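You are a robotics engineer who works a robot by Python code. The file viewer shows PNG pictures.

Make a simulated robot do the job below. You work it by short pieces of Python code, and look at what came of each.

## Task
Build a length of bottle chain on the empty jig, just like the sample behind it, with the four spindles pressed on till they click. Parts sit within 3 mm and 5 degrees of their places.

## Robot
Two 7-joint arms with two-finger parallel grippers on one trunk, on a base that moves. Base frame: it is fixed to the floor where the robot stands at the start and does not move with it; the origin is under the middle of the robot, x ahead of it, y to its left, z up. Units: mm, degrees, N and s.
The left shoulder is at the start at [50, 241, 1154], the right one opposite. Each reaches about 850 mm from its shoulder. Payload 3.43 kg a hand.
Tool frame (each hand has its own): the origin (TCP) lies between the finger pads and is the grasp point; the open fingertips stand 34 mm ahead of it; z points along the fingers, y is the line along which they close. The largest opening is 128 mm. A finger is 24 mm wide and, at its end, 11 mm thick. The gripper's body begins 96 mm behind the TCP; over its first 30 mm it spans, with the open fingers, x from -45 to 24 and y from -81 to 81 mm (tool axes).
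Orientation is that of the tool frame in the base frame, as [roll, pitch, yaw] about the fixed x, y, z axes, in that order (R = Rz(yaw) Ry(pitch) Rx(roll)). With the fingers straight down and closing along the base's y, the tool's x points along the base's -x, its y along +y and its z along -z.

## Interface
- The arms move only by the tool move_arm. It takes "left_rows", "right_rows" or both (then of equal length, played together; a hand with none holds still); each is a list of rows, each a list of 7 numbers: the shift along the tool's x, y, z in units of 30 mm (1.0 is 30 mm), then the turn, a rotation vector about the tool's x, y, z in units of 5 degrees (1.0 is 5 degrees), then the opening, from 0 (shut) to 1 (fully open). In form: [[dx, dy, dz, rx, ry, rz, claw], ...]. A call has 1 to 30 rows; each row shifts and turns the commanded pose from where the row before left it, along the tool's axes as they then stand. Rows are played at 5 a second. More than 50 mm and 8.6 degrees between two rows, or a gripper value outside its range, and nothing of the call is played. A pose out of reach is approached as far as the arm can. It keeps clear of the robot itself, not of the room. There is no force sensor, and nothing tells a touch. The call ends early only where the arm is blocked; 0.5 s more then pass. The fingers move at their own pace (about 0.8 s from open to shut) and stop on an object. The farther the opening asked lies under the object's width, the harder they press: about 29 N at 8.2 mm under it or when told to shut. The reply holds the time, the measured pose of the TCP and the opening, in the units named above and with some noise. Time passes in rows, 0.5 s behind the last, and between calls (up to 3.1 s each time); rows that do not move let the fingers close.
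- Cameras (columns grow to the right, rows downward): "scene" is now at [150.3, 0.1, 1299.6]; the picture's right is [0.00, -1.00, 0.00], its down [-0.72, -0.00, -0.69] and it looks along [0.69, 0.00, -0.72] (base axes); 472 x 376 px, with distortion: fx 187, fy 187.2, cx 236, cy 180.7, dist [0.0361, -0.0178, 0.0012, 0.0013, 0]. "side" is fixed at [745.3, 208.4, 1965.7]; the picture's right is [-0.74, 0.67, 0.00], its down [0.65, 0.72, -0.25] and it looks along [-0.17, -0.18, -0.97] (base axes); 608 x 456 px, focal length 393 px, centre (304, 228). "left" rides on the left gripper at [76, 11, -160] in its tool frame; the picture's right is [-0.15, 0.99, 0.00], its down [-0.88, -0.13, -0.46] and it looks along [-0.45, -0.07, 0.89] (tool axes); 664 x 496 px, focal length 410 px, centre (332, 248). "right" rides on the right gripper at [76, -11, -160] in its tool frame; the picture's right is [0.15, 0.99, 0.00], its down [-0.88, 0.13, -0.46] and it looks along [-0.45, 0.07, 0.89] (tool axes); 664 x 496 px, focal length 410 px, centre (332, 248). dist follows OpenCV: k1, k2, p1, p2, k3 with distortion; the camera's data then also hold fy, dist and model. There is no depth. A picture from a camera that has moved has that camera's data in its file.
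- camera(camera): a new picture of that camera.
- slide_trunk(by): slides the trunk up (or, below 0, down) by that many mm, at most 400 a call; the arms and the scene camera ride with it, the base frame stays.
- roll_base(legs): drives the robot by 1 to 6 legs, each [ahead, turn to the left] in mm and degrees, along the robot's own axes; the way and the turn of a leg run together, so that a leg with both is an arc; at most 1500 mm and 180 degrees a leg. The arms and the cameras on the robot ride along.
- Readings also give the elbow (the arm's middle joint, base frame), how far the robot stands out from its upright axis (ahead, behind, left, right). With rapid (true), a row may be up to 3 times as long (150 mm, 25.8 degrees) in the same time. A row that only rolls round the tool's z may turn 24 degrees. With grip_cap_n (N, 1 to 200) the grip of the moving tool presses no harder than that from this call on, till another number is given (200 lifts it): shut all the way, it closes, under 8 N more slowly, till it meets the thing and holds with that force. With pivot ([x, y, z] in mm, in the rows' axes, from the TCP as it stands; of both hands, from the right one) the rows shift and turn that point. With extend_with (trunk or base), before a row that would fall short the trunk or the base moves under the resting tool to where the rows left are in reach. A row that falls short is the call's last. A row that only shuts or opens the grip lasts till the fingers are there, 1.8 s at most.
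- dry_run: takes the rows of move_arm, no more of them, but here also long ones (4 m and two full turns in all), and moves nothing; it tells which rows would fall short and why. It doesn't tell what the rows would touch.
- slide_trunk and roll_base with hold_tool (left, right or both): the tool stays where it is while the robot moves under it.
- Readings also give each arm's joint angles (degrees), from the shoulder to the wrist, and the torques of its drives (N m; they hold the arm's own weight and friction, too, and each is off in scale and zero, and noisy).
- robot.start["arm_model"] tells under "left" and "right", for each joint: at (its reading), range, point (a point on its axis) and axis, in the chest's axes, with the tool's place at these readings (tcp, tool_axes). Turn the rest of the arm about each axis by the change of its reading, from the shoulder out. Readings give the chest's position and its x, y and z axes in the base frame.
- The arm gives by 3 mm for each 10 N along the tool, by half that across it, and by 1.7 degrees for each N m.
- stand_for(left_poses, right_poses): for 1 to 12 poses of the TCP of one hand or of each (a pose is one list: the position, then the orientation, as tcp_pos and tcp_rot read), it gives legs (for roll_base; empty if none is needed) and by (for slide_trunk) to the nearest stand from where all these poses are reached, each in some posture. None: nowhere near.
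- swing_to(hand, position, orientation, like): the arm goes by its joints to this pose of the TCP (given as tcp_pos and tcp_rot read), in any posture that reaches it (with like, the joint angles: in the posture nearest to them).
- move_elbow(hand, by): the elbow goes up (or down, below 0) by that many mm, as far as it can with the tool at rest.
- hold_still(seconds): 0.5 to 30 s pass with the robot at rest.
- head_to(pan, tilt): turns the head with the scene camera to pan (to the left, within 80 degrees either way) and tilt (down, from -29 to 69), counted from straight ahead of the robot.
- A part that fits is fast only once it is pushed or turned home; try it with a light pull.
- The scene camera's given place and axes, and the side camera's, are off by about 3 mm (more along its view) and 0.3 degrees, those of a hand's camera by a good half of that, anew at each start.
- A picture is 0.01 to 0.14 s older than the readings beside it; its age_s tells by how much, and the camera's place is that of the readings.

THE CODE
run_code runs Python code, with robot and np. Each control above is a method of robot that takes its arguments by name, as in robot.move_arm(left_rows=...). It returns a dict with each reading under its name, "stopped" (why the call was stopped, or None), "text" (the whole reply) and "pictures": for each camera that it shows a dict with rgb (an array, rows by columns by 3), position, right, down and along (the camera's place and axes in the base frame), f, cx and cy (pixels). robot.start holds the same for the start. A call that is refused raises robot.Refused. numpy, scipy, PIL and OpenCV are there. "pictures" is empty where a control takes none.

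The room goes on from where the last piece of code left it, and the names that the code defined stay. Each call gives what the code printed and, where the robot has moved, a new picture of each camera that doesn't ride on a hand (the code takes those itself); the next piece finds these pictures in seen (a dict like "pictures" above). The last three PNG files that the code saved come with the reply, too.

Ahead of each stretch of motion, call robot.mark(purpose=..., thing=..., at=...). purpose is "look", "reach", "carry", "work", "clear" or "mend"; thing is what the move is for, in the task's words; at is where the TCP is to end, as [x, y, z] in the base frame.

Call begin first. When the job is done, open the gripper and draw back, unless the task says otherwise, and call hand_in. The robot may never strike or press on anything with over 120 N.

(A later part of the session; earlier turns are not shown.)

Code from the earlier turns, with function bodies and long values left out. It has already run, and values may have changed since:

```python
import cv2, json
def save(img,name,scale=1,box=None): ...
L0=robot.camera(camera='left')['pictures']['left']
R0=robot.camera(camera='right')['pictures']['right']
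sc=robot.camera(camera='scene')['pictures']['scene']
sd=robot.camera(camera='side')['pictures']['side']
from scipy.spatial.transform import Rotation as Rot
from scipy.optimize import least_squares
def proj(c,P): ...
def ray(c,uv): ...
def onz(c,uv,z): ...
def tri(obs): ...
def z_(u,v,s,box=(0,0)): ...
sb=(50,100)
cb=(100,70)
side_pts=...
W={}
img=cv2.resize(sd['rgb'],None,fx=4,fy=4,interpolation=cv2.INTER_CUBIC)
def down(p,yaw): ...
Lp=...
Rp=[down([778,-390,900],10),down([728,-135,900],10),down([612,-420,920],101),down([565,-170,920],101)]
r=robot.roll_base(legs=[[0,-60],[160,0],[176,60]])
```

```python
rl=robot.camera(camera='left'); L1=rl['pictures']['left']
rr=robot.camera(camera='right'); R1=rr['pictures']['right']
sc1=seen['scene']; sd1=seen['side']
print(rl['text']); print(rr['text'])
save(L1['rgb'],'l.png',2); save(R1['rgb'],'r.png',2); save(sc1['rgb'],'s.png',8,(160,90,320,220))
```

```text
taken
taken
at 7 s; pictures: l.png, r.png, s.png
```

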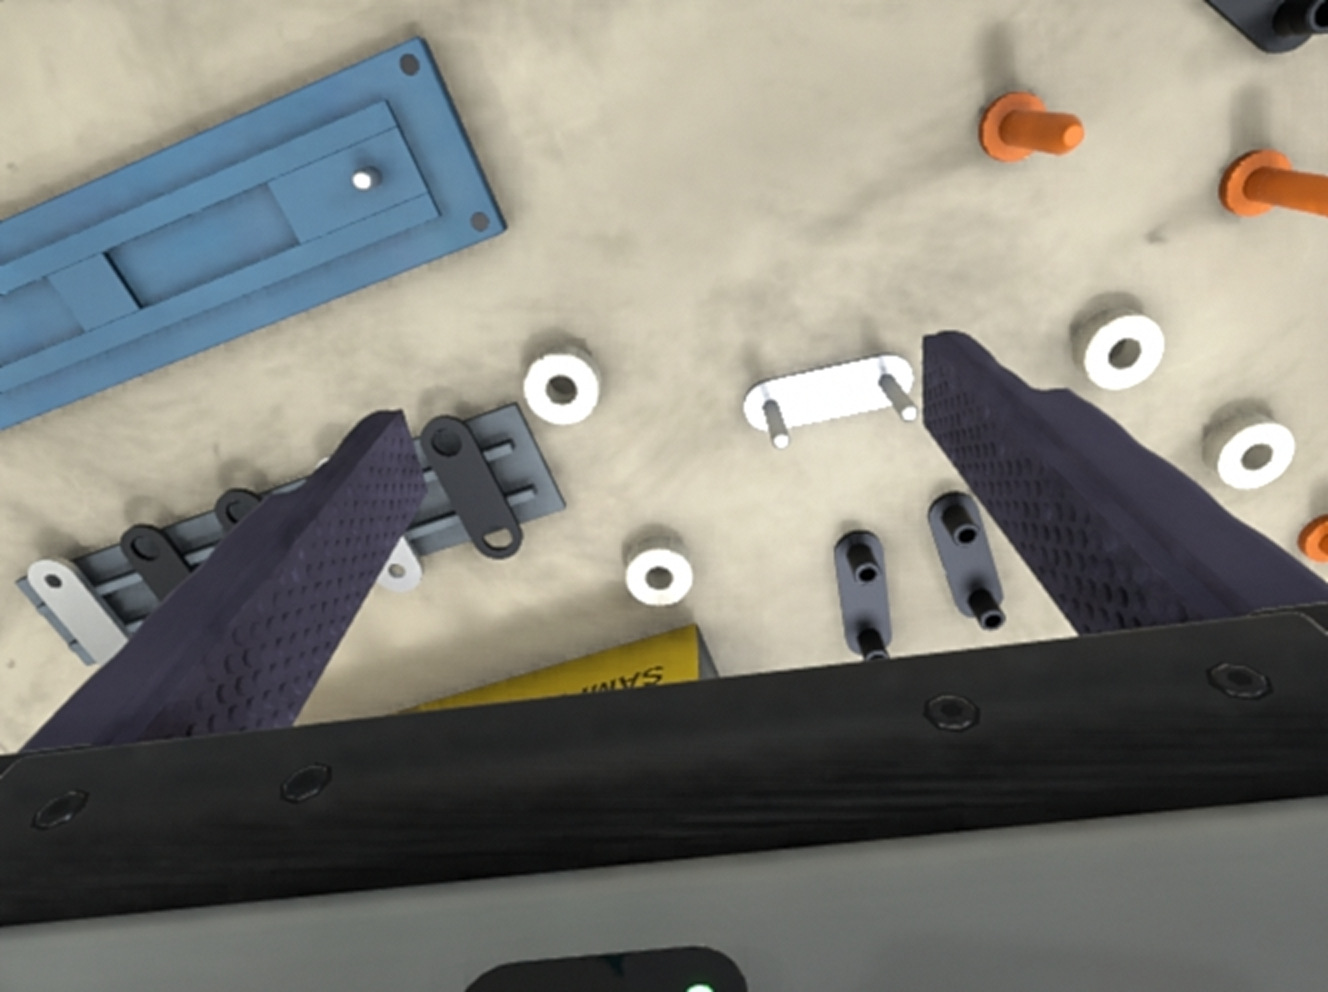

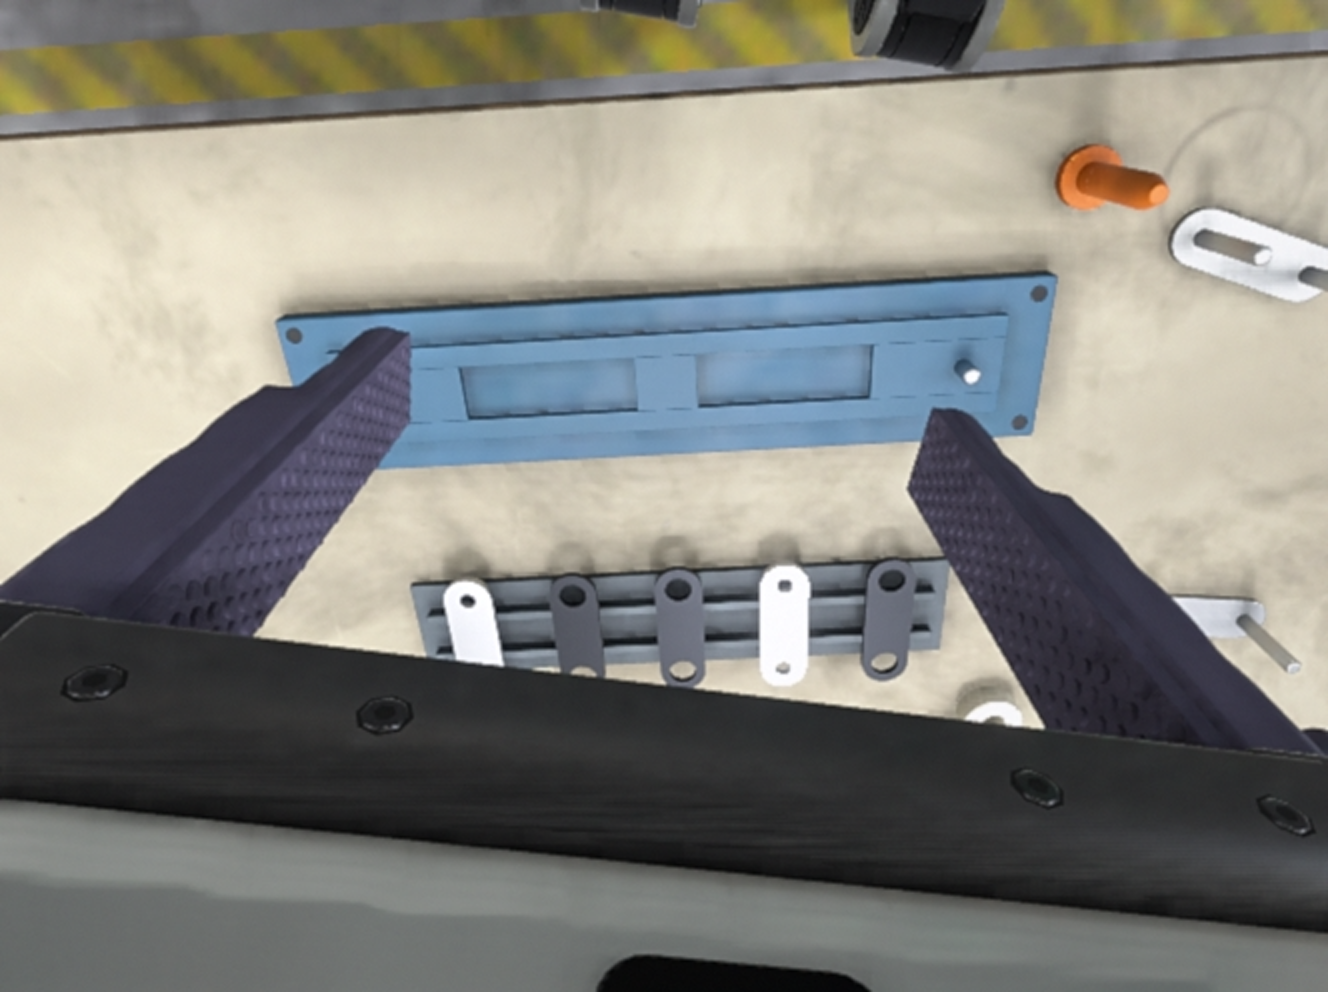

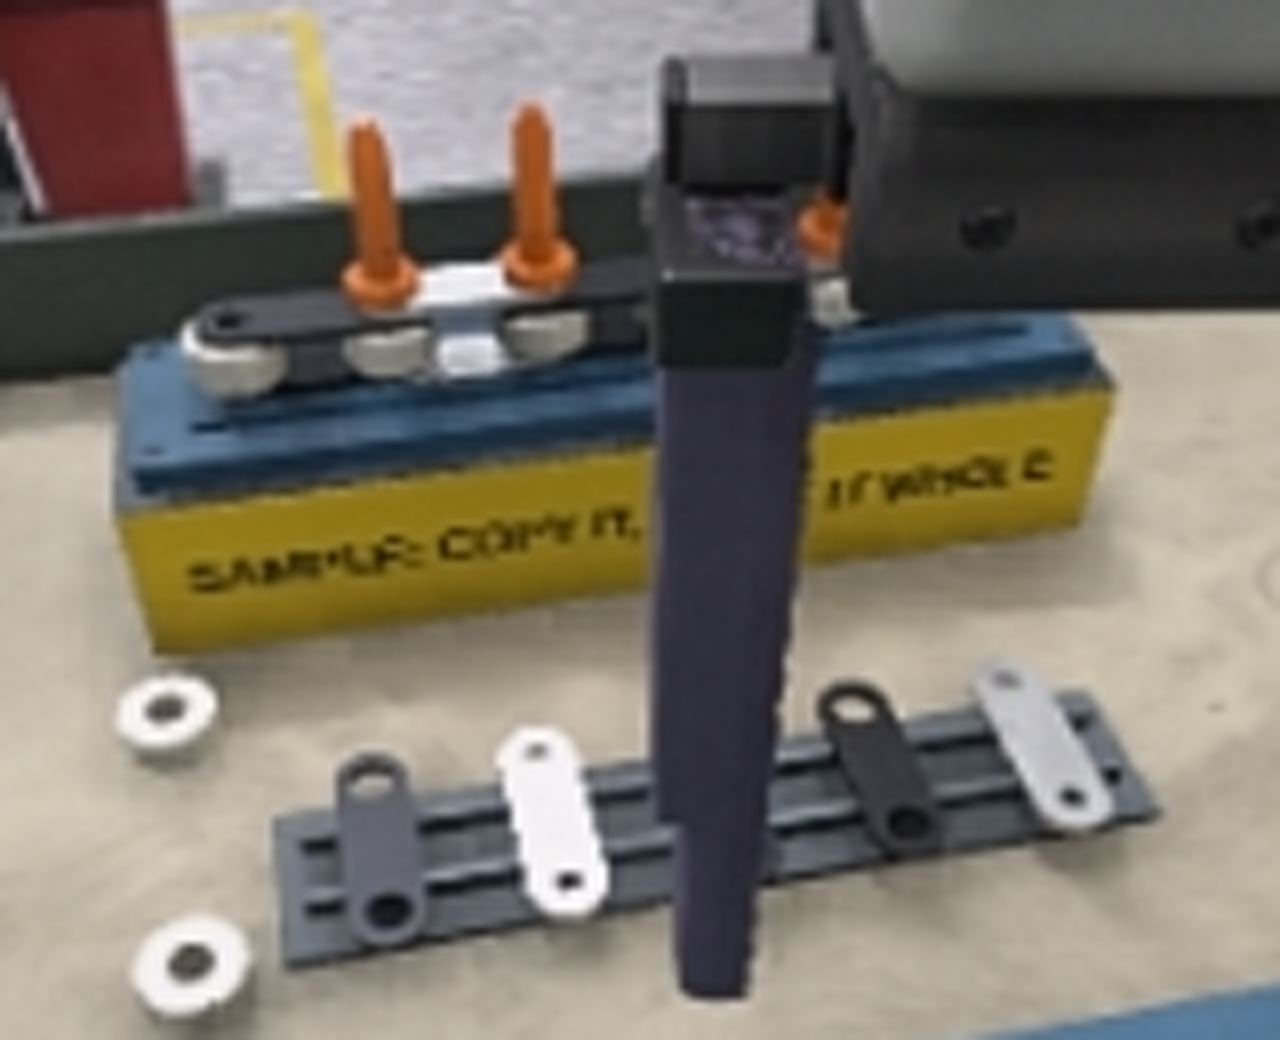

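```python
np.set_printoptions(precision=3,suppress=True,linewidth=160)
def Rm(rpy): return Rot.from_euler('xyz',rpy,degrees=True).as_matrix()
def camR(c): return np.stack([c['right'],c['down'],c['along']],1)
for nm,c,rd,h in [('L0',L0,robot.start,'left'),('L1',L1,r,'left'),('R0',R0,robot.start,'right'),('R1',R1,r,'right')]:
    Rt=Rm(rd[h+'_tcp_rot']); p=np.array(rd[h+'_tcp_pos'])
    print(nm,rd[h+'_tcp_pos'],rd[h+'_tcp_rot'],Rt.T@(c['position']-p), Rot.from_matrix(Rt.T@camR(c)).as_euler('xyz',degrees=True))
print(rl.keys())
for i in range(3):
    c=robot.camera(camera='left')['pictures']['left']; print(c['position'],c['along'],c['age_s'],np.abs(c['rgb'].astype(int)-L1['rgb']).mean())
import os; print(os.listdir('.'))
```

```text
L0 [386.8, 212.0, 1118.9] [-179.9, -0.1, -179.9] [  75.965    9.55  -161.685] [-27.234  -0.007  98.472]
L1 [616.9, -11.5, 1120.0] [-179.9, 0.0, 179.4] [  74.712   10.038 -160.318] [-27.065   0.064  98.368]
R0 [292.0, -85.6, 1130.9] [-180.0, 0.1, 180.0] [  75.92   -12.    -160.733] [-27.025   0.136  81.546]
R1 [519.5, -309.8, 1130.5] [179.9, 0.0, 179.4] [  76.703   -9.423 -160.817] [-26.986  -0.054  81.686]
dict_keys(['stopped', 'text', 'taken', 'pictures'])
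[ 542.3   -0.4 1280.3] [ 0.45  -0.071 -0.89 ] 0.082 3.210511400440472
[ 542.3   -0.4 1280.3] [ 0.45  -0.071 -0.89 ] 0.082 4.872996016323358
[ 542.3   -0.4 1280.3] [ 0.45  -0.071 -0.89 ] 0.082 0.8755121291618085
['sc0.png', 'now.json', '.link', 'r.png', '.new', 'sd1.png', '.mark', 's.png', 'rob.png', 'side0.png', '.shown', 'l0.png', 'l.png', 'sd2.png', 'printed.txt', 'pics', 'r0.png']
at 7 s; pictures: none, as the robot has not moved
```

```python
def shot(cam,n=5):
    cs=[robot.camera(camera=cam)['pictures'][cam] for i in range(n)]
    c=dict(cs[-1]); c['f32']=np.mean([x['rgb'].astype(np.float32) for x in cs],0)
    c['rgb']=np.clip(c['f32']+.5,0,255).astype(np.uint8); c['name']=cam
    return c
L1=shot('left',8); R1=shot('right',8)
save(L1['rgb'],'a.png',5,(0,0,310,230))
save(L1['rgb'],'b.png',5,(360,30,664,335))
save(R1['rgb'],'c.png',5,(340,60,664,350))
```

```text
at 7 s; pictures: a.png, b.png, c.png
```

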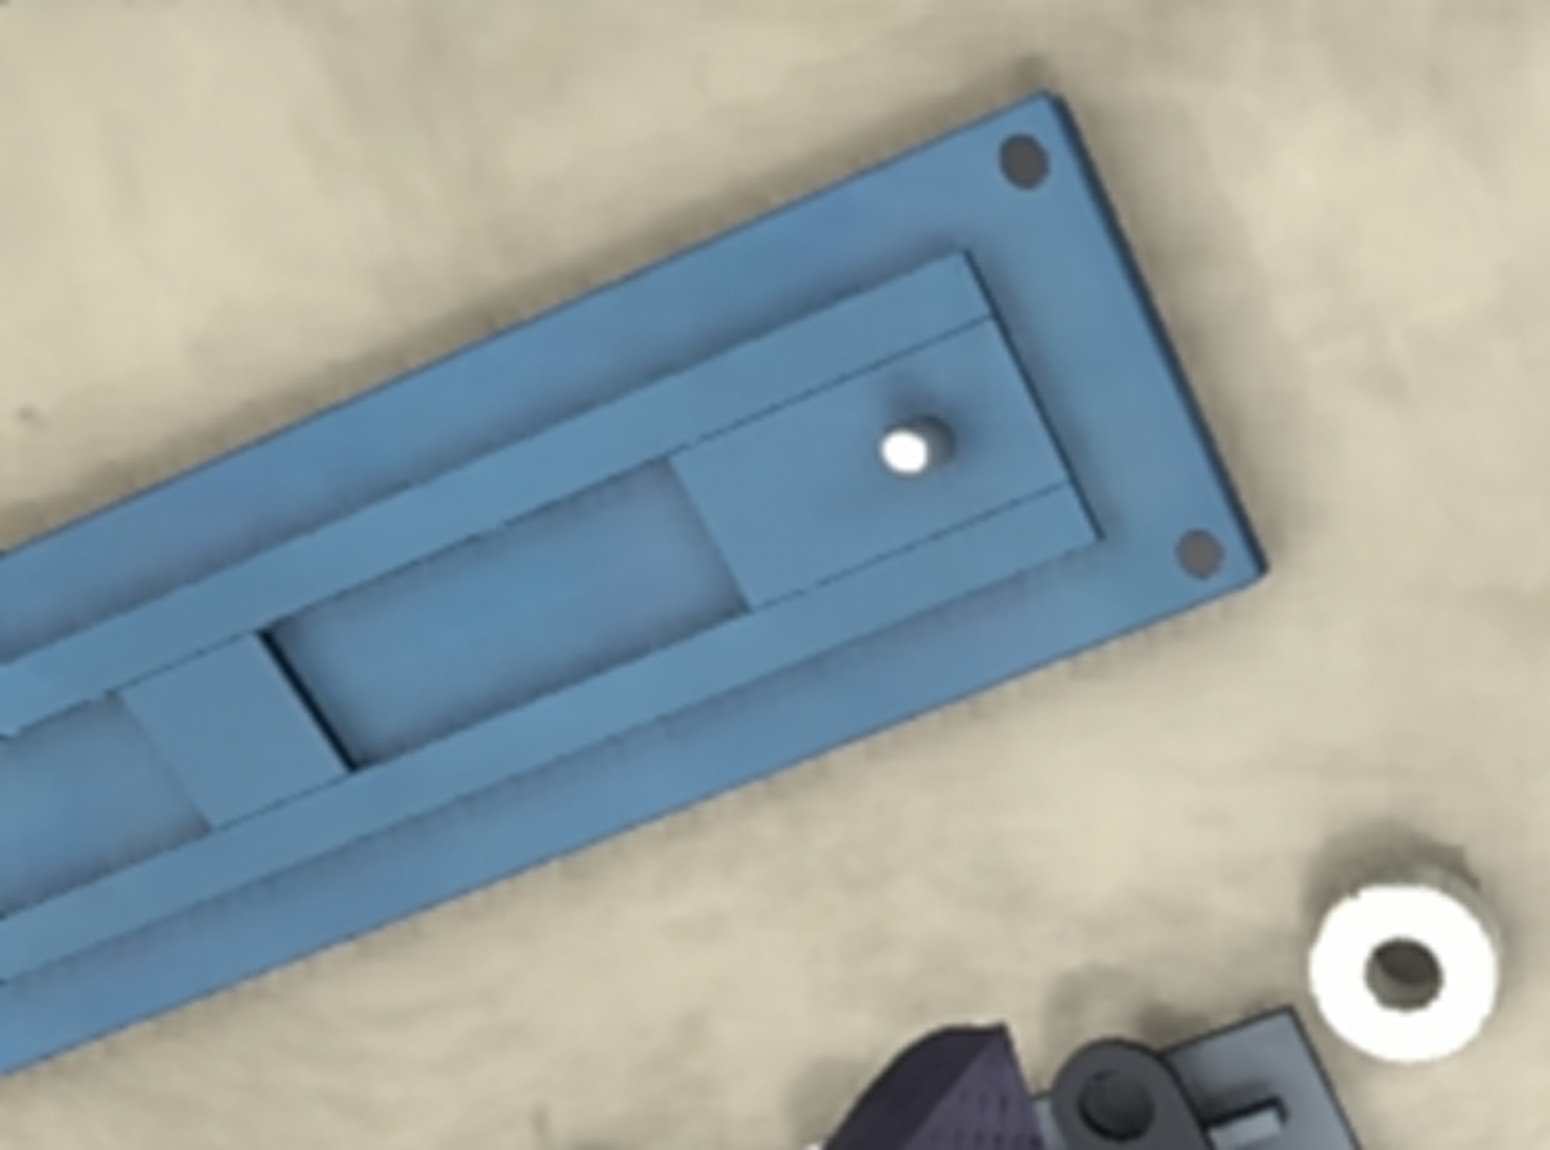

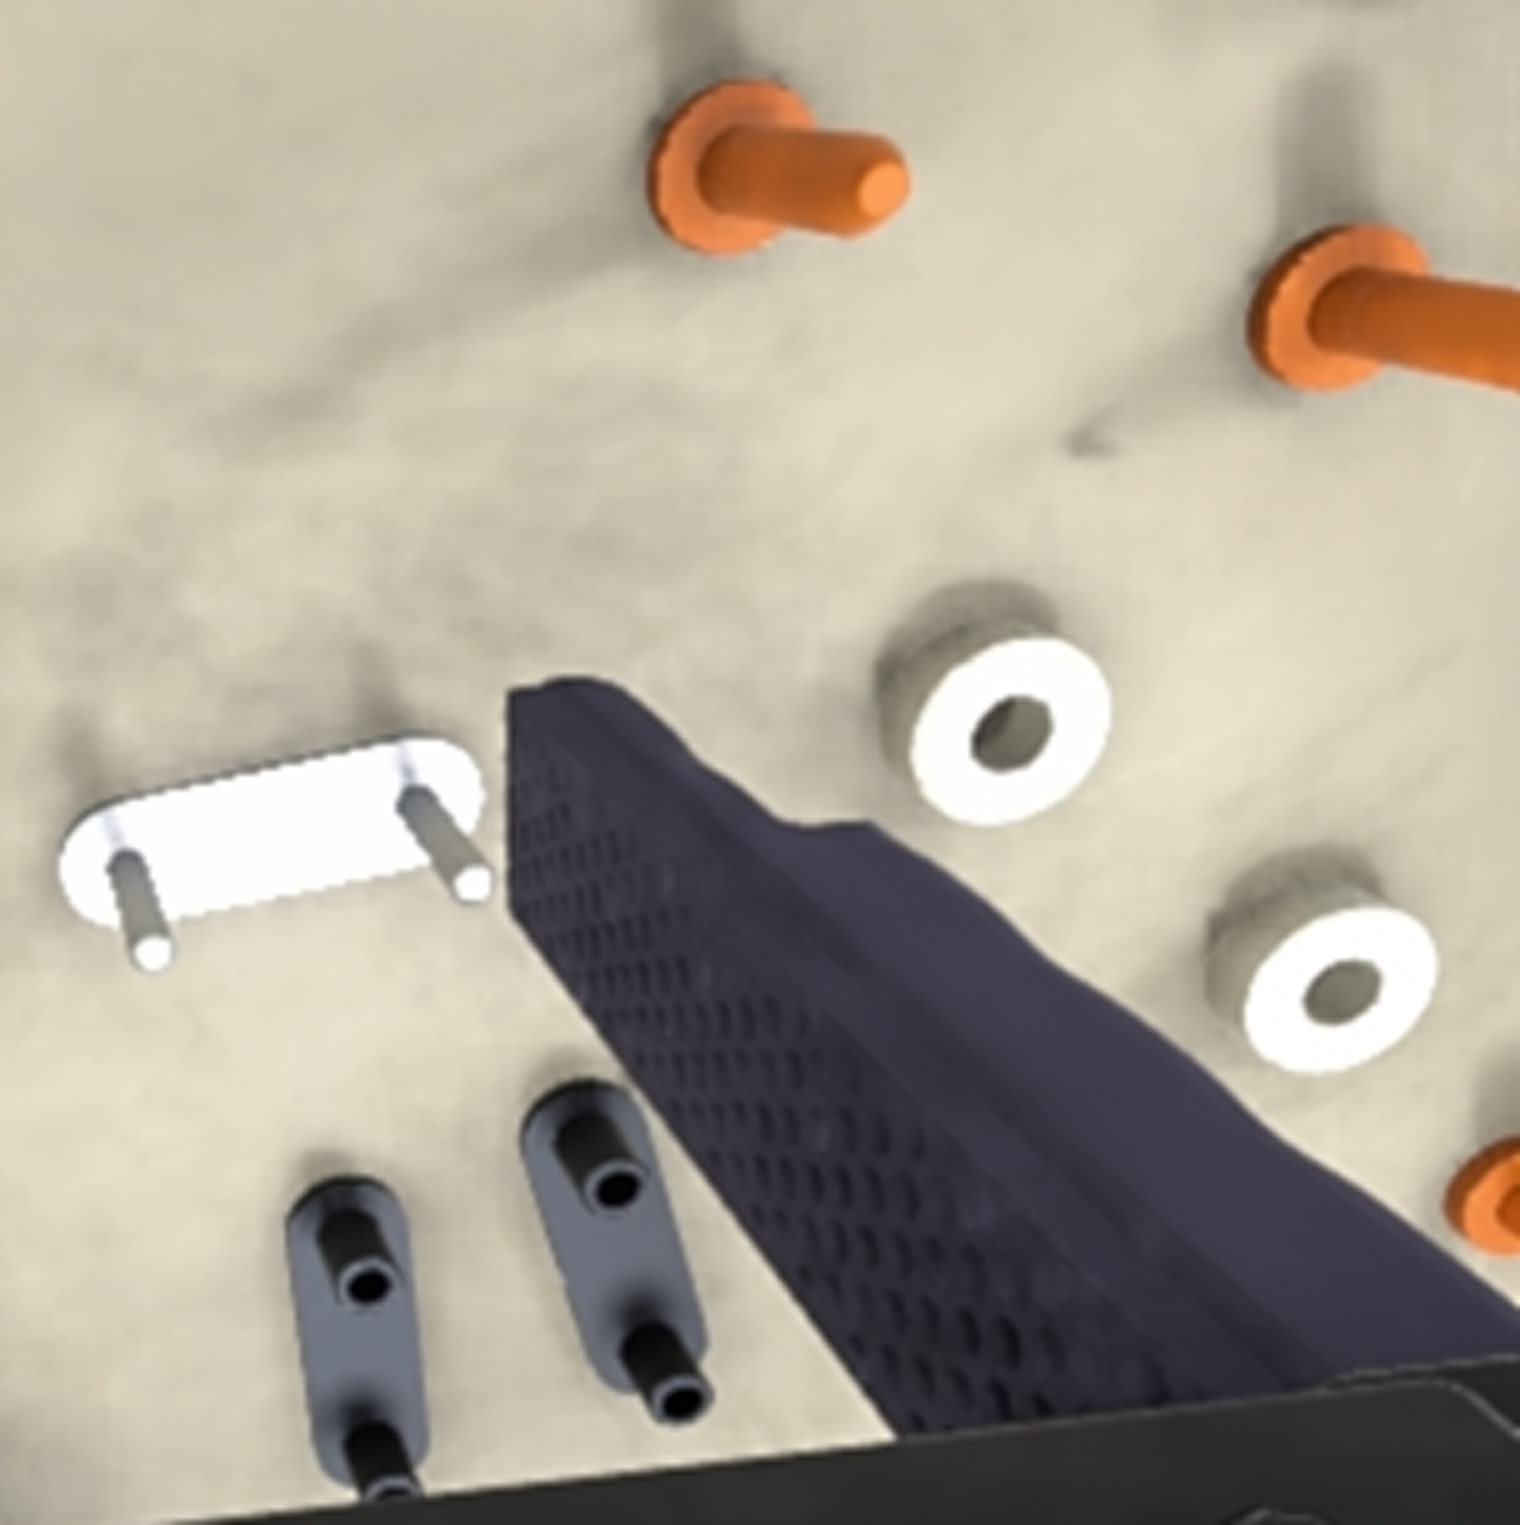

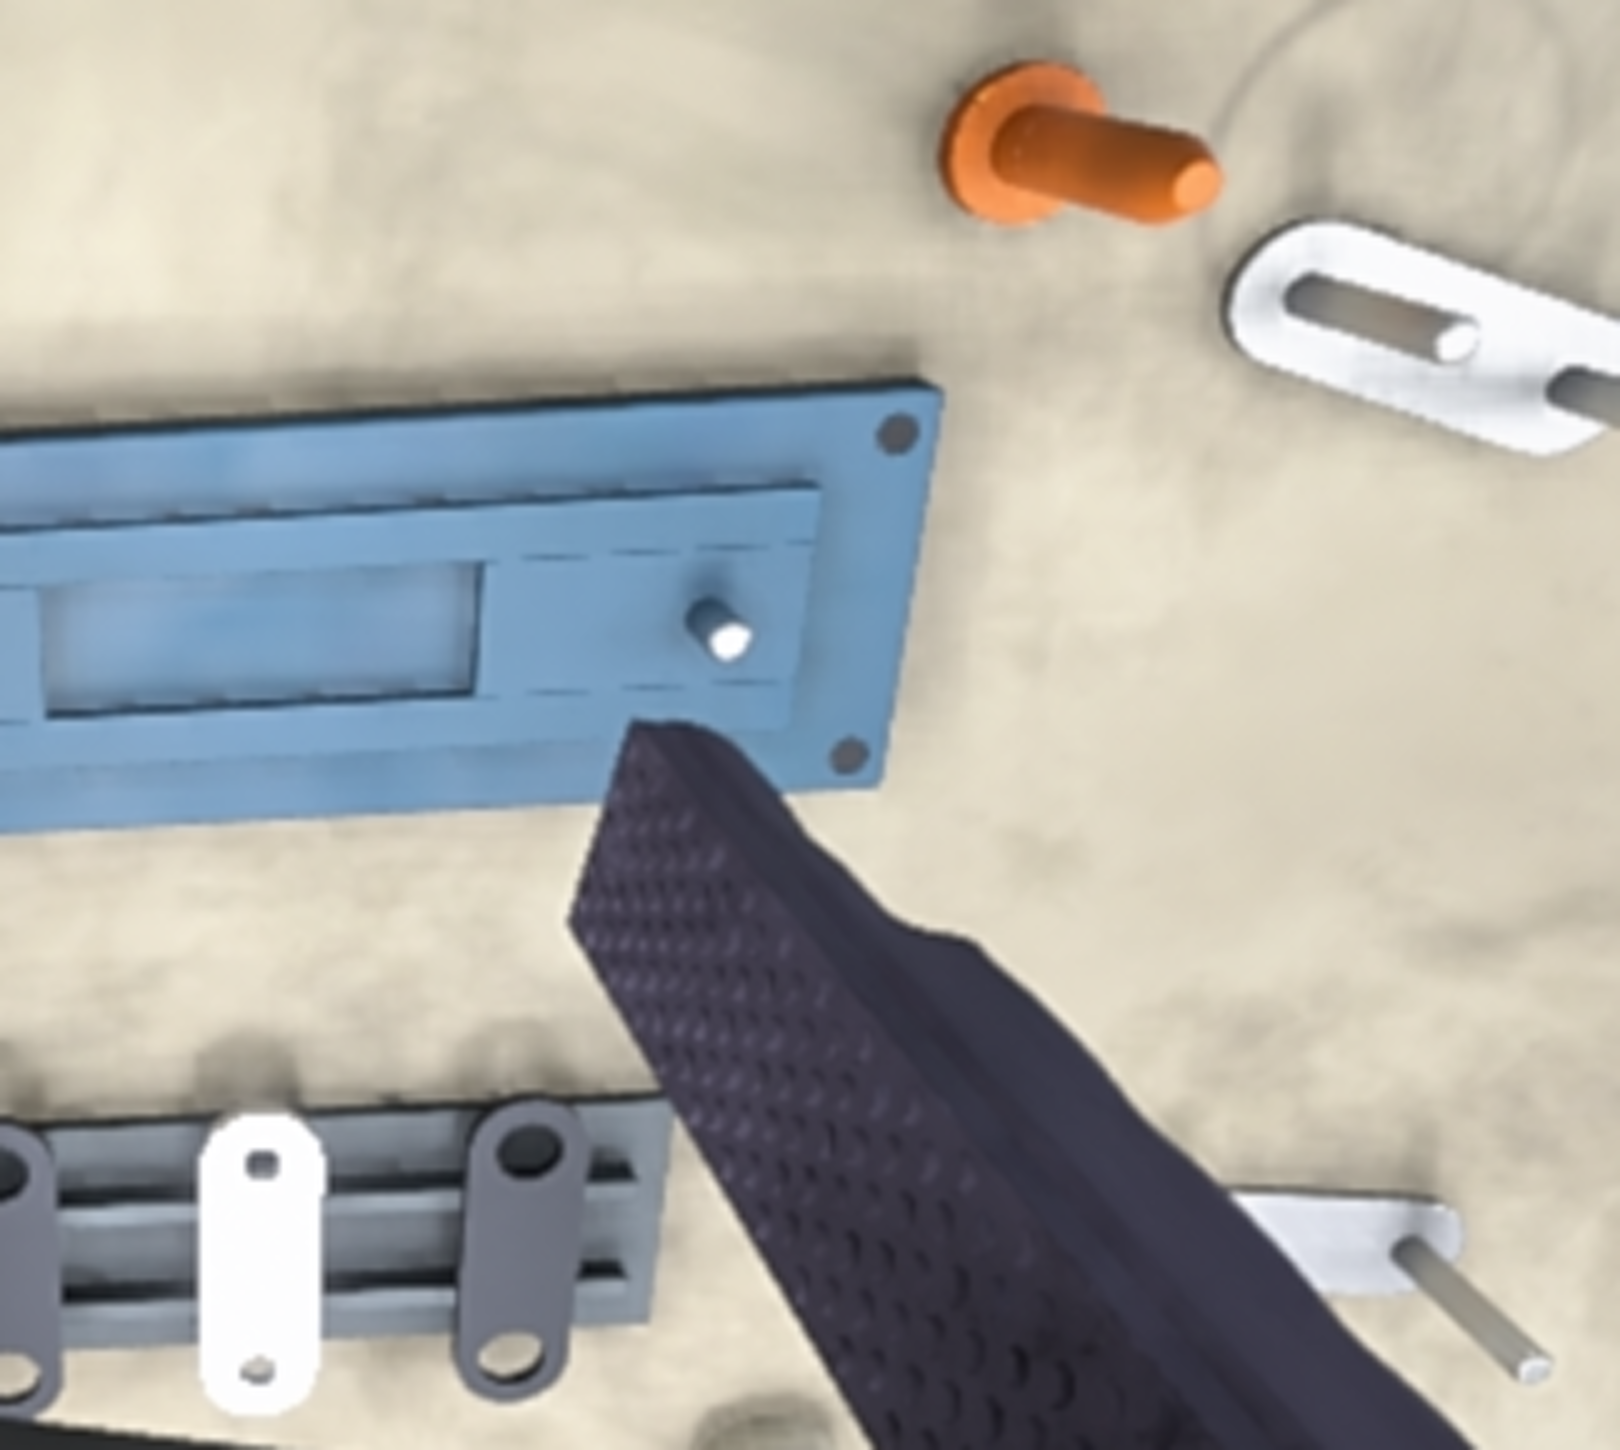

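```python
def mkcam(p,R,f=410.,cx=332.,cy=248.): return {'position':np.array(p,float),'right':R[:,0],'down':R[:,1],'along':R[:,2],'f':f,'cx':cx,'cy':cy}
NOM={'left':(np.array([76,11,-160.]),Rm([-27.05,0,98.4])),'right':(np.array([76,-11,-160.]),Rm([-27.05,0,81.6]))}
tips=np.array([[12,-64,34],[-12,-64,34],[12,64,34],[-12,64,34.]])
ims=[]
for h,c in (('left',L1),('right',R1)):
    uv=proj(mkcam(*NOM[h]),tips); print(h,uv)
    row=[]
    for p in uv:
        x0,y0=int(p[0])-12,int(p[1])-12
        im=cv2.resize(c['rgb'][y0:y0+24,x0:x0+24],None,fx=15,fy=15,interpolation=cv2.INTER_CUBIC)
        cv2.drawMarker(im,(int((p[0]-x0)*15),int((p[1]-y0)*15)),(255,0,0),cv2.MARKER_CROSS,15,1)
        cv2.putText(im,f'{x0},{y0}',(5,15),0,.5,(255,255,0),1)
        row.append(im)
    ims.append(np.hstack(row))
save(np.vstack(ims),'a.png')
```

```text
left [[203.283 204.173]
 [216.291 246.238]
 [459.897 167.816]
 [460.168 213.473]]
right [[204.103 167.816]
 [203.832 213.473]
 [460.717 204.173]
 [447.709 246.238]]
at 7 s; pictures: a.png
```

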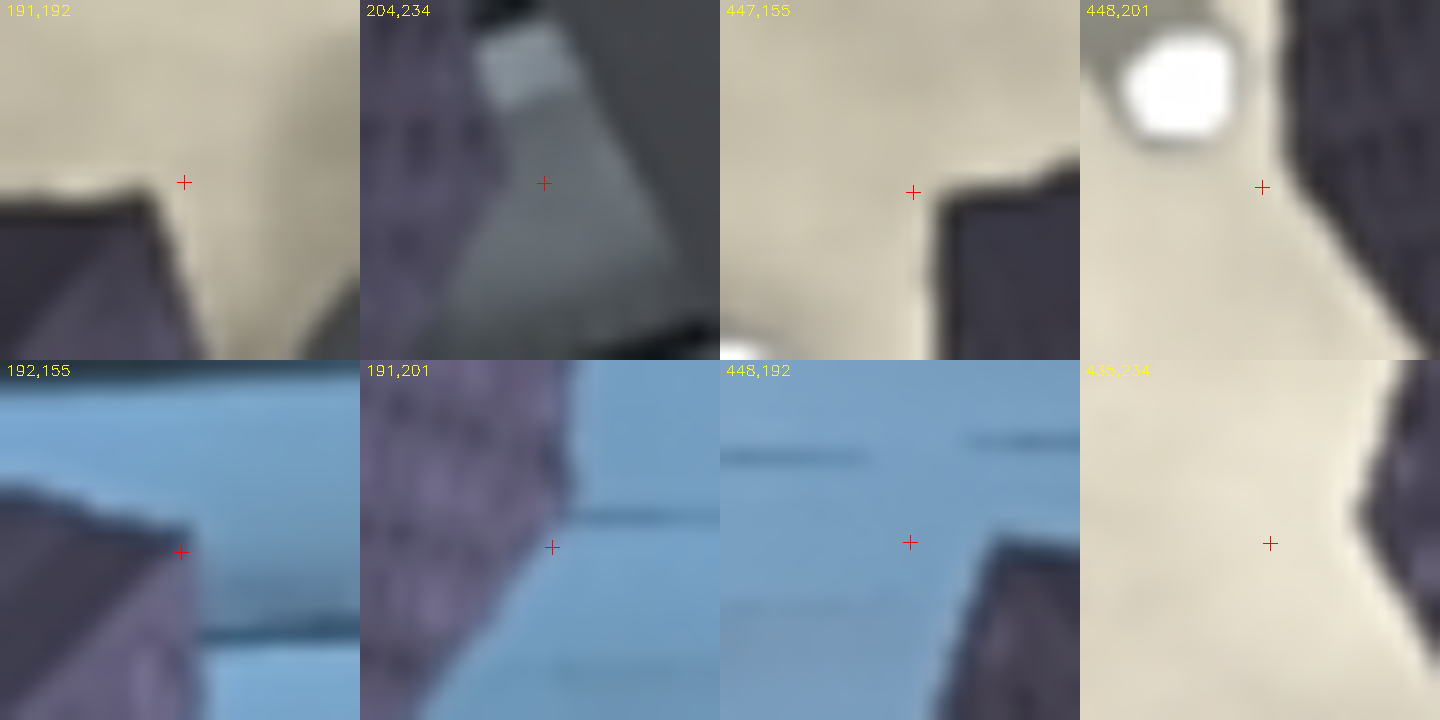

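```python
def pert(c,d):
    R=camR(c); c2=dict(c); c2['position']=c['position']+R@np.array(d[:3]); R2=R@Rot.from_rotvec(np.radians(d[3:6])).as_matrix()
    c2['right'],c2['down'],c2['along']=R2[:,0],R2[:,1],R2[:,2]; return c2
cams={'L0':L0,'R0':R0,'L1':L1,'R1':R1,'sd':sd,'sc':sc,'sc1':sc1}
grp={'L0':0,'L1':0,'R0':1,'R1':1,'sd':2,'sc':3,'sc1':3}
A=lambda u,v:z_(u,v,5); B=lambda u,v:z_(u,v,5,(360,30)); C=lambda u,v:z_(u,v,5,(340,60)); T=lambda u,v:z_(u,v,2); SD=lambda u,v:z_(u,v,4,sb); SC=lambda u,v:z_(u,v,5,cb)
SD2=lambda u,v:z_(u,v,8,(135,110)); S1=lambda u,v:z_(u,v,8,(160,90))
O={
'scrLF':{'L1':A(1024,161),'R1':C(897,434),'sd':SD2(1225,665),'L0':T(156,559),'R0':T(569,603),'sc':SC(867,607)},
'scrLB':{'L1':A(1199,554),'R1':C(849,755),'sd':SD2(1105,811),'sc':SC(830,527)},
'scrRF':{'R1':T(293.5,335.5),'sd':SD2(421,93)},
'jpinL':{'L1':A(904,452),'R1':C(731,640),'sd':SD2(1079,666),'L0':T(121,641),'sc':SC(906,538)},
'raiseLF':{'L1':A(963,252),'R1':C(820,490),'R0':T(546,621)},
'raiseLB':{'L1':A(1098,540),'R1':C(791,727)},
'pk1':{'L1':A(669,456),'R1':C(486,562)},'pk2':{'L1':A(750,611),'R1':C(476,695)},
'pk3':{'L1':A(258,631),'R1':C(39,587)},'pk4':{'L1':A(355,770),'R1':C(46,718)},
'pk5':{'L1':A(115,690),'R1':T(637,358)},'pk6':{'L1':A(210,830),'R1':T(638,410)},
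'baseLF':{'L1':A(1046,91),'R1':C(945,391),'R0':T(584,587)},'baseLB':{'L1':A(1261,576),'R1':C(880,786)},
'sp1':{'R1':C(1196,186),'R0':T(586,578),'L0':T(65,517),'sd':SD(1017,307)},
'sp2':{'L1':B(882,190),'L0':T(624,659),'sd':SD(1138,706),'sc':SC(427,466)},
'pl1a':{'R1':C(1457,342),'L0':T(225,519),'R0':T(704,606),'sd':SD(1059,401)},
'pl1b':{'R0':T(808,633),'sd':SD(1109,473),'sc':SC(632,598)},
'pl2a':{'L1':B(152,953),'sd':SD(884,682),'sc':SC(637,373)},
'pl2b':{'L1':B(473,883),'R1':C(1533,1369),'sd':SD(951,749),'sc':SC(548,372)},
'k3a':{'R1':C(528,1150),'L1':A(1117,1105),'sd':SD2(799,911),'sc1':S1(388,910)},
'k3b':{'R1':C(512,1356),'L1':T(498,541),'sd':SD2(679,1052),'sc1':S1(373,780)},
'w1a':{'R1':T(468,601),'L1':T(54,581),'sd':SD2(251,509),'sc1':S1(1071,796)},
'w2b':{'R1':C(257,1369),'L1':T(398,570),'sd':SD2(541,944),'sc1':S1(537,751)},
'rA':{'sd':SD(1389,596),'L0':T(692.5,276.5),'R0':T(1160,511),'sc':SC(252,779)},
'rB':{'sd':SD(1176,565),'L0':T(505,481),'R0':T(916,620),'sc':SC(505,631)},
'rC':{'sd':SD2(954,1014),'L1':A(1404,974),'sc1':S1(191,963)},
'rD':{'sd':SD(713,696),'L1':T(659,578),'sc1':S1(165,708)},
'rE':{'sd':SD(1067,881),'L1':B(1013,733),'sc':SC(394,415)},
'rF':{'sd':SD(1067,1043),'L1':B(1343,992),'sc':SC(315,360)},
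'bl1a':{'sd':SD(1275,715),'L0':T(735,497),'sc':SC(304,597)},
'bl1b':{'sd':SD(1281,808),'L0':T(826,549),'sc':SC(241,545)},
'bl2a':{'sd':SD(815,834),'L1':B(366,1282)},
'bl3a':{'sd':SD(889,879),'L1':B(615,1187)},
'bl3b':{'sd':SD(831,963),'L1':B(682,1397)},
'corner':{'L0':T(858,97),'R0':T(1328,411),'sc':SC(40,932)},
}
names=list(O); P0=np.array([tri([(cams[k],uv) for k,uv in O[n].items()])[0] for n in names]); cn=list(cams)
def ba(x):
    G=x[:24].reshape(4,6); D=x[24:24+6*len(cn)].reshape(-1,6); P=x[24+6*len(cn):].reshape(-1,3)
    cc={k:pert(cams[k],G[grp[k]]+D[i]) for i,k in enumerate(cn)}
    res=[]
    for n,p in zip(names,P):
        for k,uv in O[n].items(): res.append((proj(cc[k],p)[0]-uv)/0.3)
    res.append((G[:2]/[1.2,1.2,1.8,.15,.15,.15]).ravel()); res.append((G[2:]/[2,2,4,.3,.3,.3]).ravel()); res.append((D/[.5,.5,.5,.05,.05,.05]).ravel())
    return np.concatenate(res)
s=least_squares(ba,np.concatenate([np.zeros(24+6*len(cn)),P0.ravel()]),loss='soft_l1')
np.set_printoptions(precision=2,suppress=True)
G=s.x[:24].reshape(4,6); print(G); print(s.x[24:24+6*len(cn)].reshape(-1,6)); PP=dict(zip(names,s.x[24+6*len(cn):].reshape(-1,3)))
print(np.sqrt(np.mean(s.fun**2)))
d=PP['scrLF']-PP['scrRF']; th=np.arctan2(d[1],d[0])-np.pi/2; print(np.degrees(th),np.linalg.norm(d))
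Rj=Rm([0,0,np.degrees(th)])
for n in names: print(n,PP[n],Rj.T@(PP[n]-PP['jpinL']))
```

```text
[[ 1.01 -0.82  0.32  0.15 -0.1  -0.02]
 [-0.66  1.2   0.26 -0.1  -0.01 -0.08]
 [-1.59 -1.84 -1.71  0.03  0.08 -0.19]
 [-0.69  1.55 -4.95 -0.01  0.02  0.19]]
[[ 0.2  -0.03  0.49  0.01  0.03 -0.03]
 [-0.12 -0.12 -0.17  0.   -0.01  0.  ]
 [-0.06 -0.09 -0.43  0.01 -0.05  0.02]
 [ 0.02  0.31  0.2  -0.01  0.   -0.01]
 [-0.08 -0.09 -0.02  0.    0.   -0.  ]
 [ 0.01 -0.15  0.03  0.02  0.01  0.  ]
 [-0.05  0.25 -0.08 -0.02 -0.01  0.  ]]
0.942724608716595
11.040141716333492 392.1174404266785
scrLF [ 517.49 -112.75  865.  ] [-36.01  36.88 -19.46]
scrLB [587.99 -98.76 864.53] [ 35.87  37.11 -19.94]
scrRF [ 592.58 -497.61  864.85] [ -36.01 -355.23  -19.61]
jpinL [ 559.89 -142.05  884.46] [0. 0. 0.]
raiseLF [ 530.14 -126.36  868.88] [-26.2   21.1  -15.58]
raiseLB [ 581.91 -116.02  869.19] [ 26.59  21.34 -15.27]
pk1 [ 554.64 -191.76  869.08] [-14.68 -47.78 -15.38]
pk2 [ 584.   -186.55  869.42] [ 15.14 -48.29 -15.04]
pk3 [ 573.   -284.44  867.67] [ -14.41 -142.26  -16.79]
pk4 [ 602.16 -278.29  866.99] [  15.39 -141.81  -17.47]
pk5 [ 578.59 -315.34  870.63] [ -14.84 -173.66  -13.83]
pk6 [ 608.2  -311.21  869.25] [  15.02 -175.28  -15.21]
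baseLF [ 507.35 -105.33  862.87] [-44.54  46.1  -21.59]
baseLB [594.5  -88.33 862.54] [ 44.25  46.1  -21.92]
sp1 [ 460.54 -103.22  920.12] [-90.08  57.14  35.66]
sp2 [587.41 158.77 920.09] [ 84.61 289.98  35.63]
pl1a [480.46 -35.14 904.14] [-57.49 120.14  19.68]
pl1b [492.19  28.57 901.87] [-33.77 180.43  17.4 ]
pl2a [709.26  31.9  902.7 ] [179.91 142.13  18.24]
pl2b [704.63  95.62 902.46] [187.57 205.56  18.  ]
k3a [ 696.22 -144.7   870.01] [133.29 -28.7  -14.45]
k3b [ 759.72 -132.31  869.52] [197.99 -28.71 -14.94]
w1a [ 746.83 -400.03  869.84] [ 134.07 -289.01  -14.62]
w2b [ 771.92 -196.36  868.87] [197.71 -93.91 -15.59]
rA [398.81 222.84 869.73] [-88.23 388.98 -14.73]
rB [495.8  104.64 868.49] [-15.67 254.4  -15.97]
rC [677.67 -77.32 866.71] [127.99  40.98 -17.75]
rD [801.34 -44.91 868.09] [255.58  49.11 -16.37]
rE [702.95 214.5  869.02] [208.68 322.56 -15.44]
rF [774.33 291.47 868.73] [293.49 384.44 -15.73]
bl1a [521.04 230.15 874.16] [ 33.14 372.75 -10.3 ]
bl1b [560.93 278.11 876.1 ] [ 81.48 412.18  -8.36]
bl2a [810.29  75.11 877.77] [287.35 165.19  -6.69]
bl3a [792.97 131.24 878.88] [281.1  223.6   -5.58]
bl3b [855.93 148.28 875.87] [346.15 228.27  -8.59]
corner [332.11 311.95 843.54] [-136.63  489.22  -40.92]
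at 7 s; pictures: none, as the robot has not moved
```

```python
def Rd(yaw,tilt=0.):
    # fingers down, yaw 0: tool x = -x base. tilt>0 leans the fingertips away from the camera side
    return Rm([0,0,yaw])@Rm([180,0,180])@Rm([0,-tilt,0])
CMD={'left':{'p':np.array([617.4,-11.6,1119.4]),'R':Rd(-0.6),'o':128.},'right':{'p':np.array([520.1,-309.0,1131.0]),'R':Rd(-0.6),'o':128.}}
LOG=[]; RD={'last':r}
def plan(h,wps,win=2.0,n=None):
    """wps: dicts p,R,o,v(mm/row),t(min rows). returns rows, end state"""
    c=CMD[h]; R0=c['R']; ts=[0.]; X=[np.r_[c['p'],0,0,0,c['o']]]; Rp=R0
    for w in wps:
        p=np.array(w.get('p',X[-1][:3]),float); R=w.get('R',Rp); o=w.get('o',X[-1][6])
        ang=np.degrees(Rot.from_matrix(Rp.T@R).magnitude())
        dt=max(np.linalg.norm(p-X[-1][:3])/w.get('v',46),ang/w.get('w',8.0),w.get('t',0),1e-3)
        ts.append(ts[-1]+dt); X.append(np.r_[p,Rot.from_matrix(R0.T@R).as_rotvec(),o]); Rp=R
    ts=np.array(ts); X=np.array(X)
    N=max(1,int(np.ceil(ts[-1]+win-1e-6))) if n is None else n
    ts=ts*(N-win)/ts[-1]
    rows=[]; p0=c['p']; Ra=R0; path=[]
    for k in range(1,N+1):
        tt=np.linspace(k-win,k,41) if win>0 else np.array([float(k)])
        x=np.array([np.interp(tt,ts,X[:,j]).mean() for j in range(7)])
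        if k==N: x=X[-1]
        Rb=R0@Rot.from_rotvec(x[3:6]).as_matrix()
        rows.append([float(a) for a in np.r_[Ra.T@(x[:3]-p0)/30,np.degrees(Rot.from_matrix(Ra.T@Rb).as_rotvec())/5,np.clip(x[6]/128,0,1)]])
        p0=x[:3]; Ra=Rb; path.append(x[:3])
    return rows,{'p':p0.copy(),'R':Ra,'o':float(X[-1][6]),'path':np.array(path)}
def plan2(left=None,right=None,win=2.0):
    P={h:plan(h,w,win) for h,w in (('left',left),('right',right)) if w}
    N=max(len(v[0]) for v in P.values())
    return {h:plan(h,w,win,N) for h,w in (('left',left),('right',right)) if w}
def dry(left=None,right=None,win=2.0):
    P=plan2(left,right,win)
    t=robot.dry_run(**{h+'_rows':v[0] for h,v in P.items()}); print(len(list(P.values())[0][0]),'rows:',t['text']); return t
def report(rd,hs):
    for h in hs:
        c=CMD[h]; dR=np.degrees(Rot.from_matrix(Rm(rd[h+'_tcp_rot'])@c['R'].T).as_rotvec())
        print(h,'cmd',c['p'],'read-cmd',np.array(rd[h+'_tcp_pos'])-c['p'],'rot',dR,'open',rd[h+'_opening'],'\n   q',rd[h+'_joint angles'],'tau',rd[h+'_joint torques'],'elbow',rd[h+'_elbow'])
    print('t',rd['time_s'],'stopped',rd['stopped'],'chest',rd['chest position'])
def go(left=None,right=None,win=2.0,**kw):
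    P=plan2(left,right,win)
    rd=robot.move_arm(**{h+'_rows':v[0] for h,v in P.items()},**kw)
    for h,v in P.items(): CMD[h]={k:v[1][k] for k in 'pRo'}
    LOG.append((rd,{h:dict(CMD[h]) for h in CMD})); RD['last']=rd
    report(rd,P.keys())
    if rd['stopped']: print(rd['text'])
    return rd
PICS=[]
def look(h,n=6):
    c=shot(h,n); c['cmd']=dict(CMD[h]); c['rd']=RD['last']; c['id']=len(PICS); PICS.append(c); return c
print(Rd(0)); print(Rd(0,20)[:,2])
t=dry(left=[dict(p=[707,63.8,965],R=Rd(4.2),o=96)],right=[dict(p=[490,-60,1010],R=Rd(-10.4),o=96),dict(p=[486.3,-3.3,965])])
print(t.keys())
```

```text
[[-1.  0.  0.]
 [ 0.  1.  0.]
 [ 0.  0. -1.]]
[ 0.34  0.   -0.94]
10 rows: right hand would fall short: row 8, 9, 10 (row 8: the arm would meet the robot's body; short by 29.0 mm and 0.0 degrees; no clear posture reaches the last pose from here; it does with the tool turned by [25.0, 17.0, 0.0] degrees about the base axes; with extend_with the robot looks for a place from which the rows are in reach)
dict_keys(['stopped', 'text', 'right hand would fall short', 'pictures'])
at 7 s; pictures: scene, side
```

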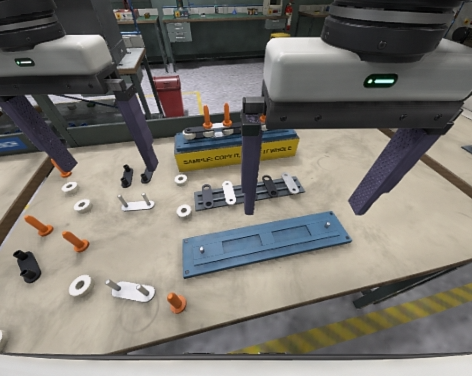

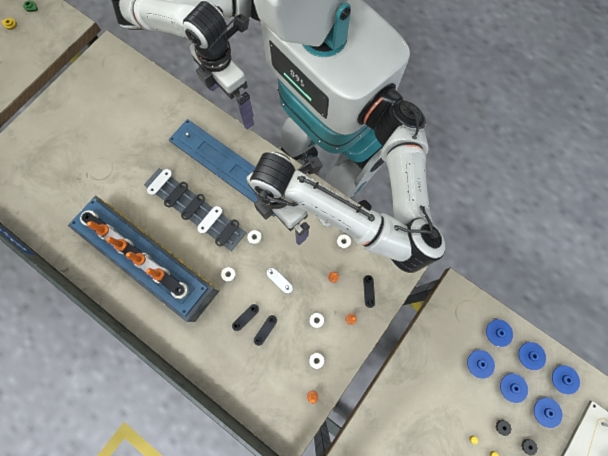

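```python
def can(h,p,yaw,tilt=0,name='',via=None):
    w=[dict(p=[p[0],p[1],p[2]+70],R=Rd(yaw,tilt),o=96),dict(p=p)]
    if via: w=via+w
    rows,_=plan(h,w,win=0)
    t=robot.dry_run(**{h+'_rows':rows}); print(name,h,yaw,tilt,len(rows),t['text'][:330])
can('left',[486.3,-3.3,899],-10.4,name='pl1')
can('left',[707,63.8,899],4.2,name='pl2')
can('left',[541,254,893],-40,name='bl1')
can('left',[842,77,893],-87,name='bl2')
can('left',[824,140,893],-76,name='bl3')
for y in (0,-45,-79): can('left',[399,223,888],y,name='rA')
for y in (0,-45,-79): can('left',[496,105,888],y,name='rB')
can('left',[774,291,888],0,name='rF')
for y in (0,-45,-79): can('left',[460,-103,910],y,name='sp1')
for y in (0,45,101): can('right',[460,-103,910],y,name='sp1')
for tl in (0,15,25): can('left',[843,348,910],30,tl,name='sp4')
can('right',[678,-77,888],60,name='rC')
for y in (778,-394),(728,-138): can('right',[y[0],y[1],897],11,name='plate')
```

```text
pl1 left -10.4 0 6 left hand would fall short: row 5, 6 (row 5: joint 4 at its end (1 is at the shoulder); short by 33.0 mm and 1.0 degrees; the last pose is in reach with the trunk moved by -150.0 mm; with extend_with the robot looks for a place from which the rows are in reach)
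pl2 left 4.2 0 6 every row is in reach
bl1 left -40 0 9 every row is in reach
bl2 left -87 0 13 every row is in reach
bl3 left -76 0 11 every row is in reach
rA left 0 0 10 every row is in reach
rA left -45 0 10 every row is in reach
rA left -79 0 12 every row is in reach
rB left 0 0 7 every row is in reach
rB left -45 0 8 every row is in reach
rB left -79 0 12 every row is in reach
rF left 0 0 10 every row is in reach
sp1 left 0 0 7 left hand would fall short: row 5, 6, 7 (row 5: the arm would meet the robot's body; short by 12.0 mm and 0.0 degrees; the last pose is in reach with the trunk moved by -200.0 mm; with extend_with the robot looks for a place from which the rows are in reach)
sp1 left -45 0 8 left hand would fall short: row 7, 8 (row 7: joint 4 at its end (1 is at the shoulder); short by 13.0 mm and 1.0 degrees; the last pose is in reach with the trunk moved by -100.0 mm; with extend_with the robot looks for a place from which the rows are in reach)
sp1 left -79 0 12 left hand would fall short: row 11, 12 (row 11: joint 4 at its end (1 is at the shoulder); short by 12.0 mm and 1.0 degrees; no clear posture reaches the last pose from here; it does with the base -100.0 mm ahead and 0.0 to the left; it does with the tool turned by [-3.0, 15.0, 0.0] degrees about the base axes; with extend_with 
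sp1 right 0 0 8 right hand would fall short: row 5, 6, 7, 8 (row 5: the arm would meet the robot's body; short by 23.0 mm and 0.0 degrees; the last pose is in reach with the trunk moved by -200.0 mm; with extend_with the robot looks for a place from which the rows are in reach)
sp1 right 45 0 8 every row is in reach
sp1 right 101 0 15 every row is in reach
sp4 left 30 0 12 left hand would fall short: row 10, 11 (row 10: the arm is stretched; short by 36.0 mm and 2.0 degrees; no clear posture reaches the last pose from here; it does with the base 100.0 mm ahead and 0.0 to the left; it does with the tool turned by [15.0, -26.0, 0.0] degrees about the base axes; with extend_with the robot looks for a
sp4 left 30 15 12 every row is in reach
sp4 left 30 25 12 every row is in reach
rC right 60 0 10 right hand would fall short: row 7, 8, 9 (row 7: the arm would meet the other arm; short by 21.0 mm and 4.0 degrees; another posture of the arm reaches the last pose; with extend_with the robot looks for a place from which the rows are in reach)
plate right 11 0 9 every row is in reach
plate right 11 0 9 every row is in reach
at 7 s; pictures: scene, side
```

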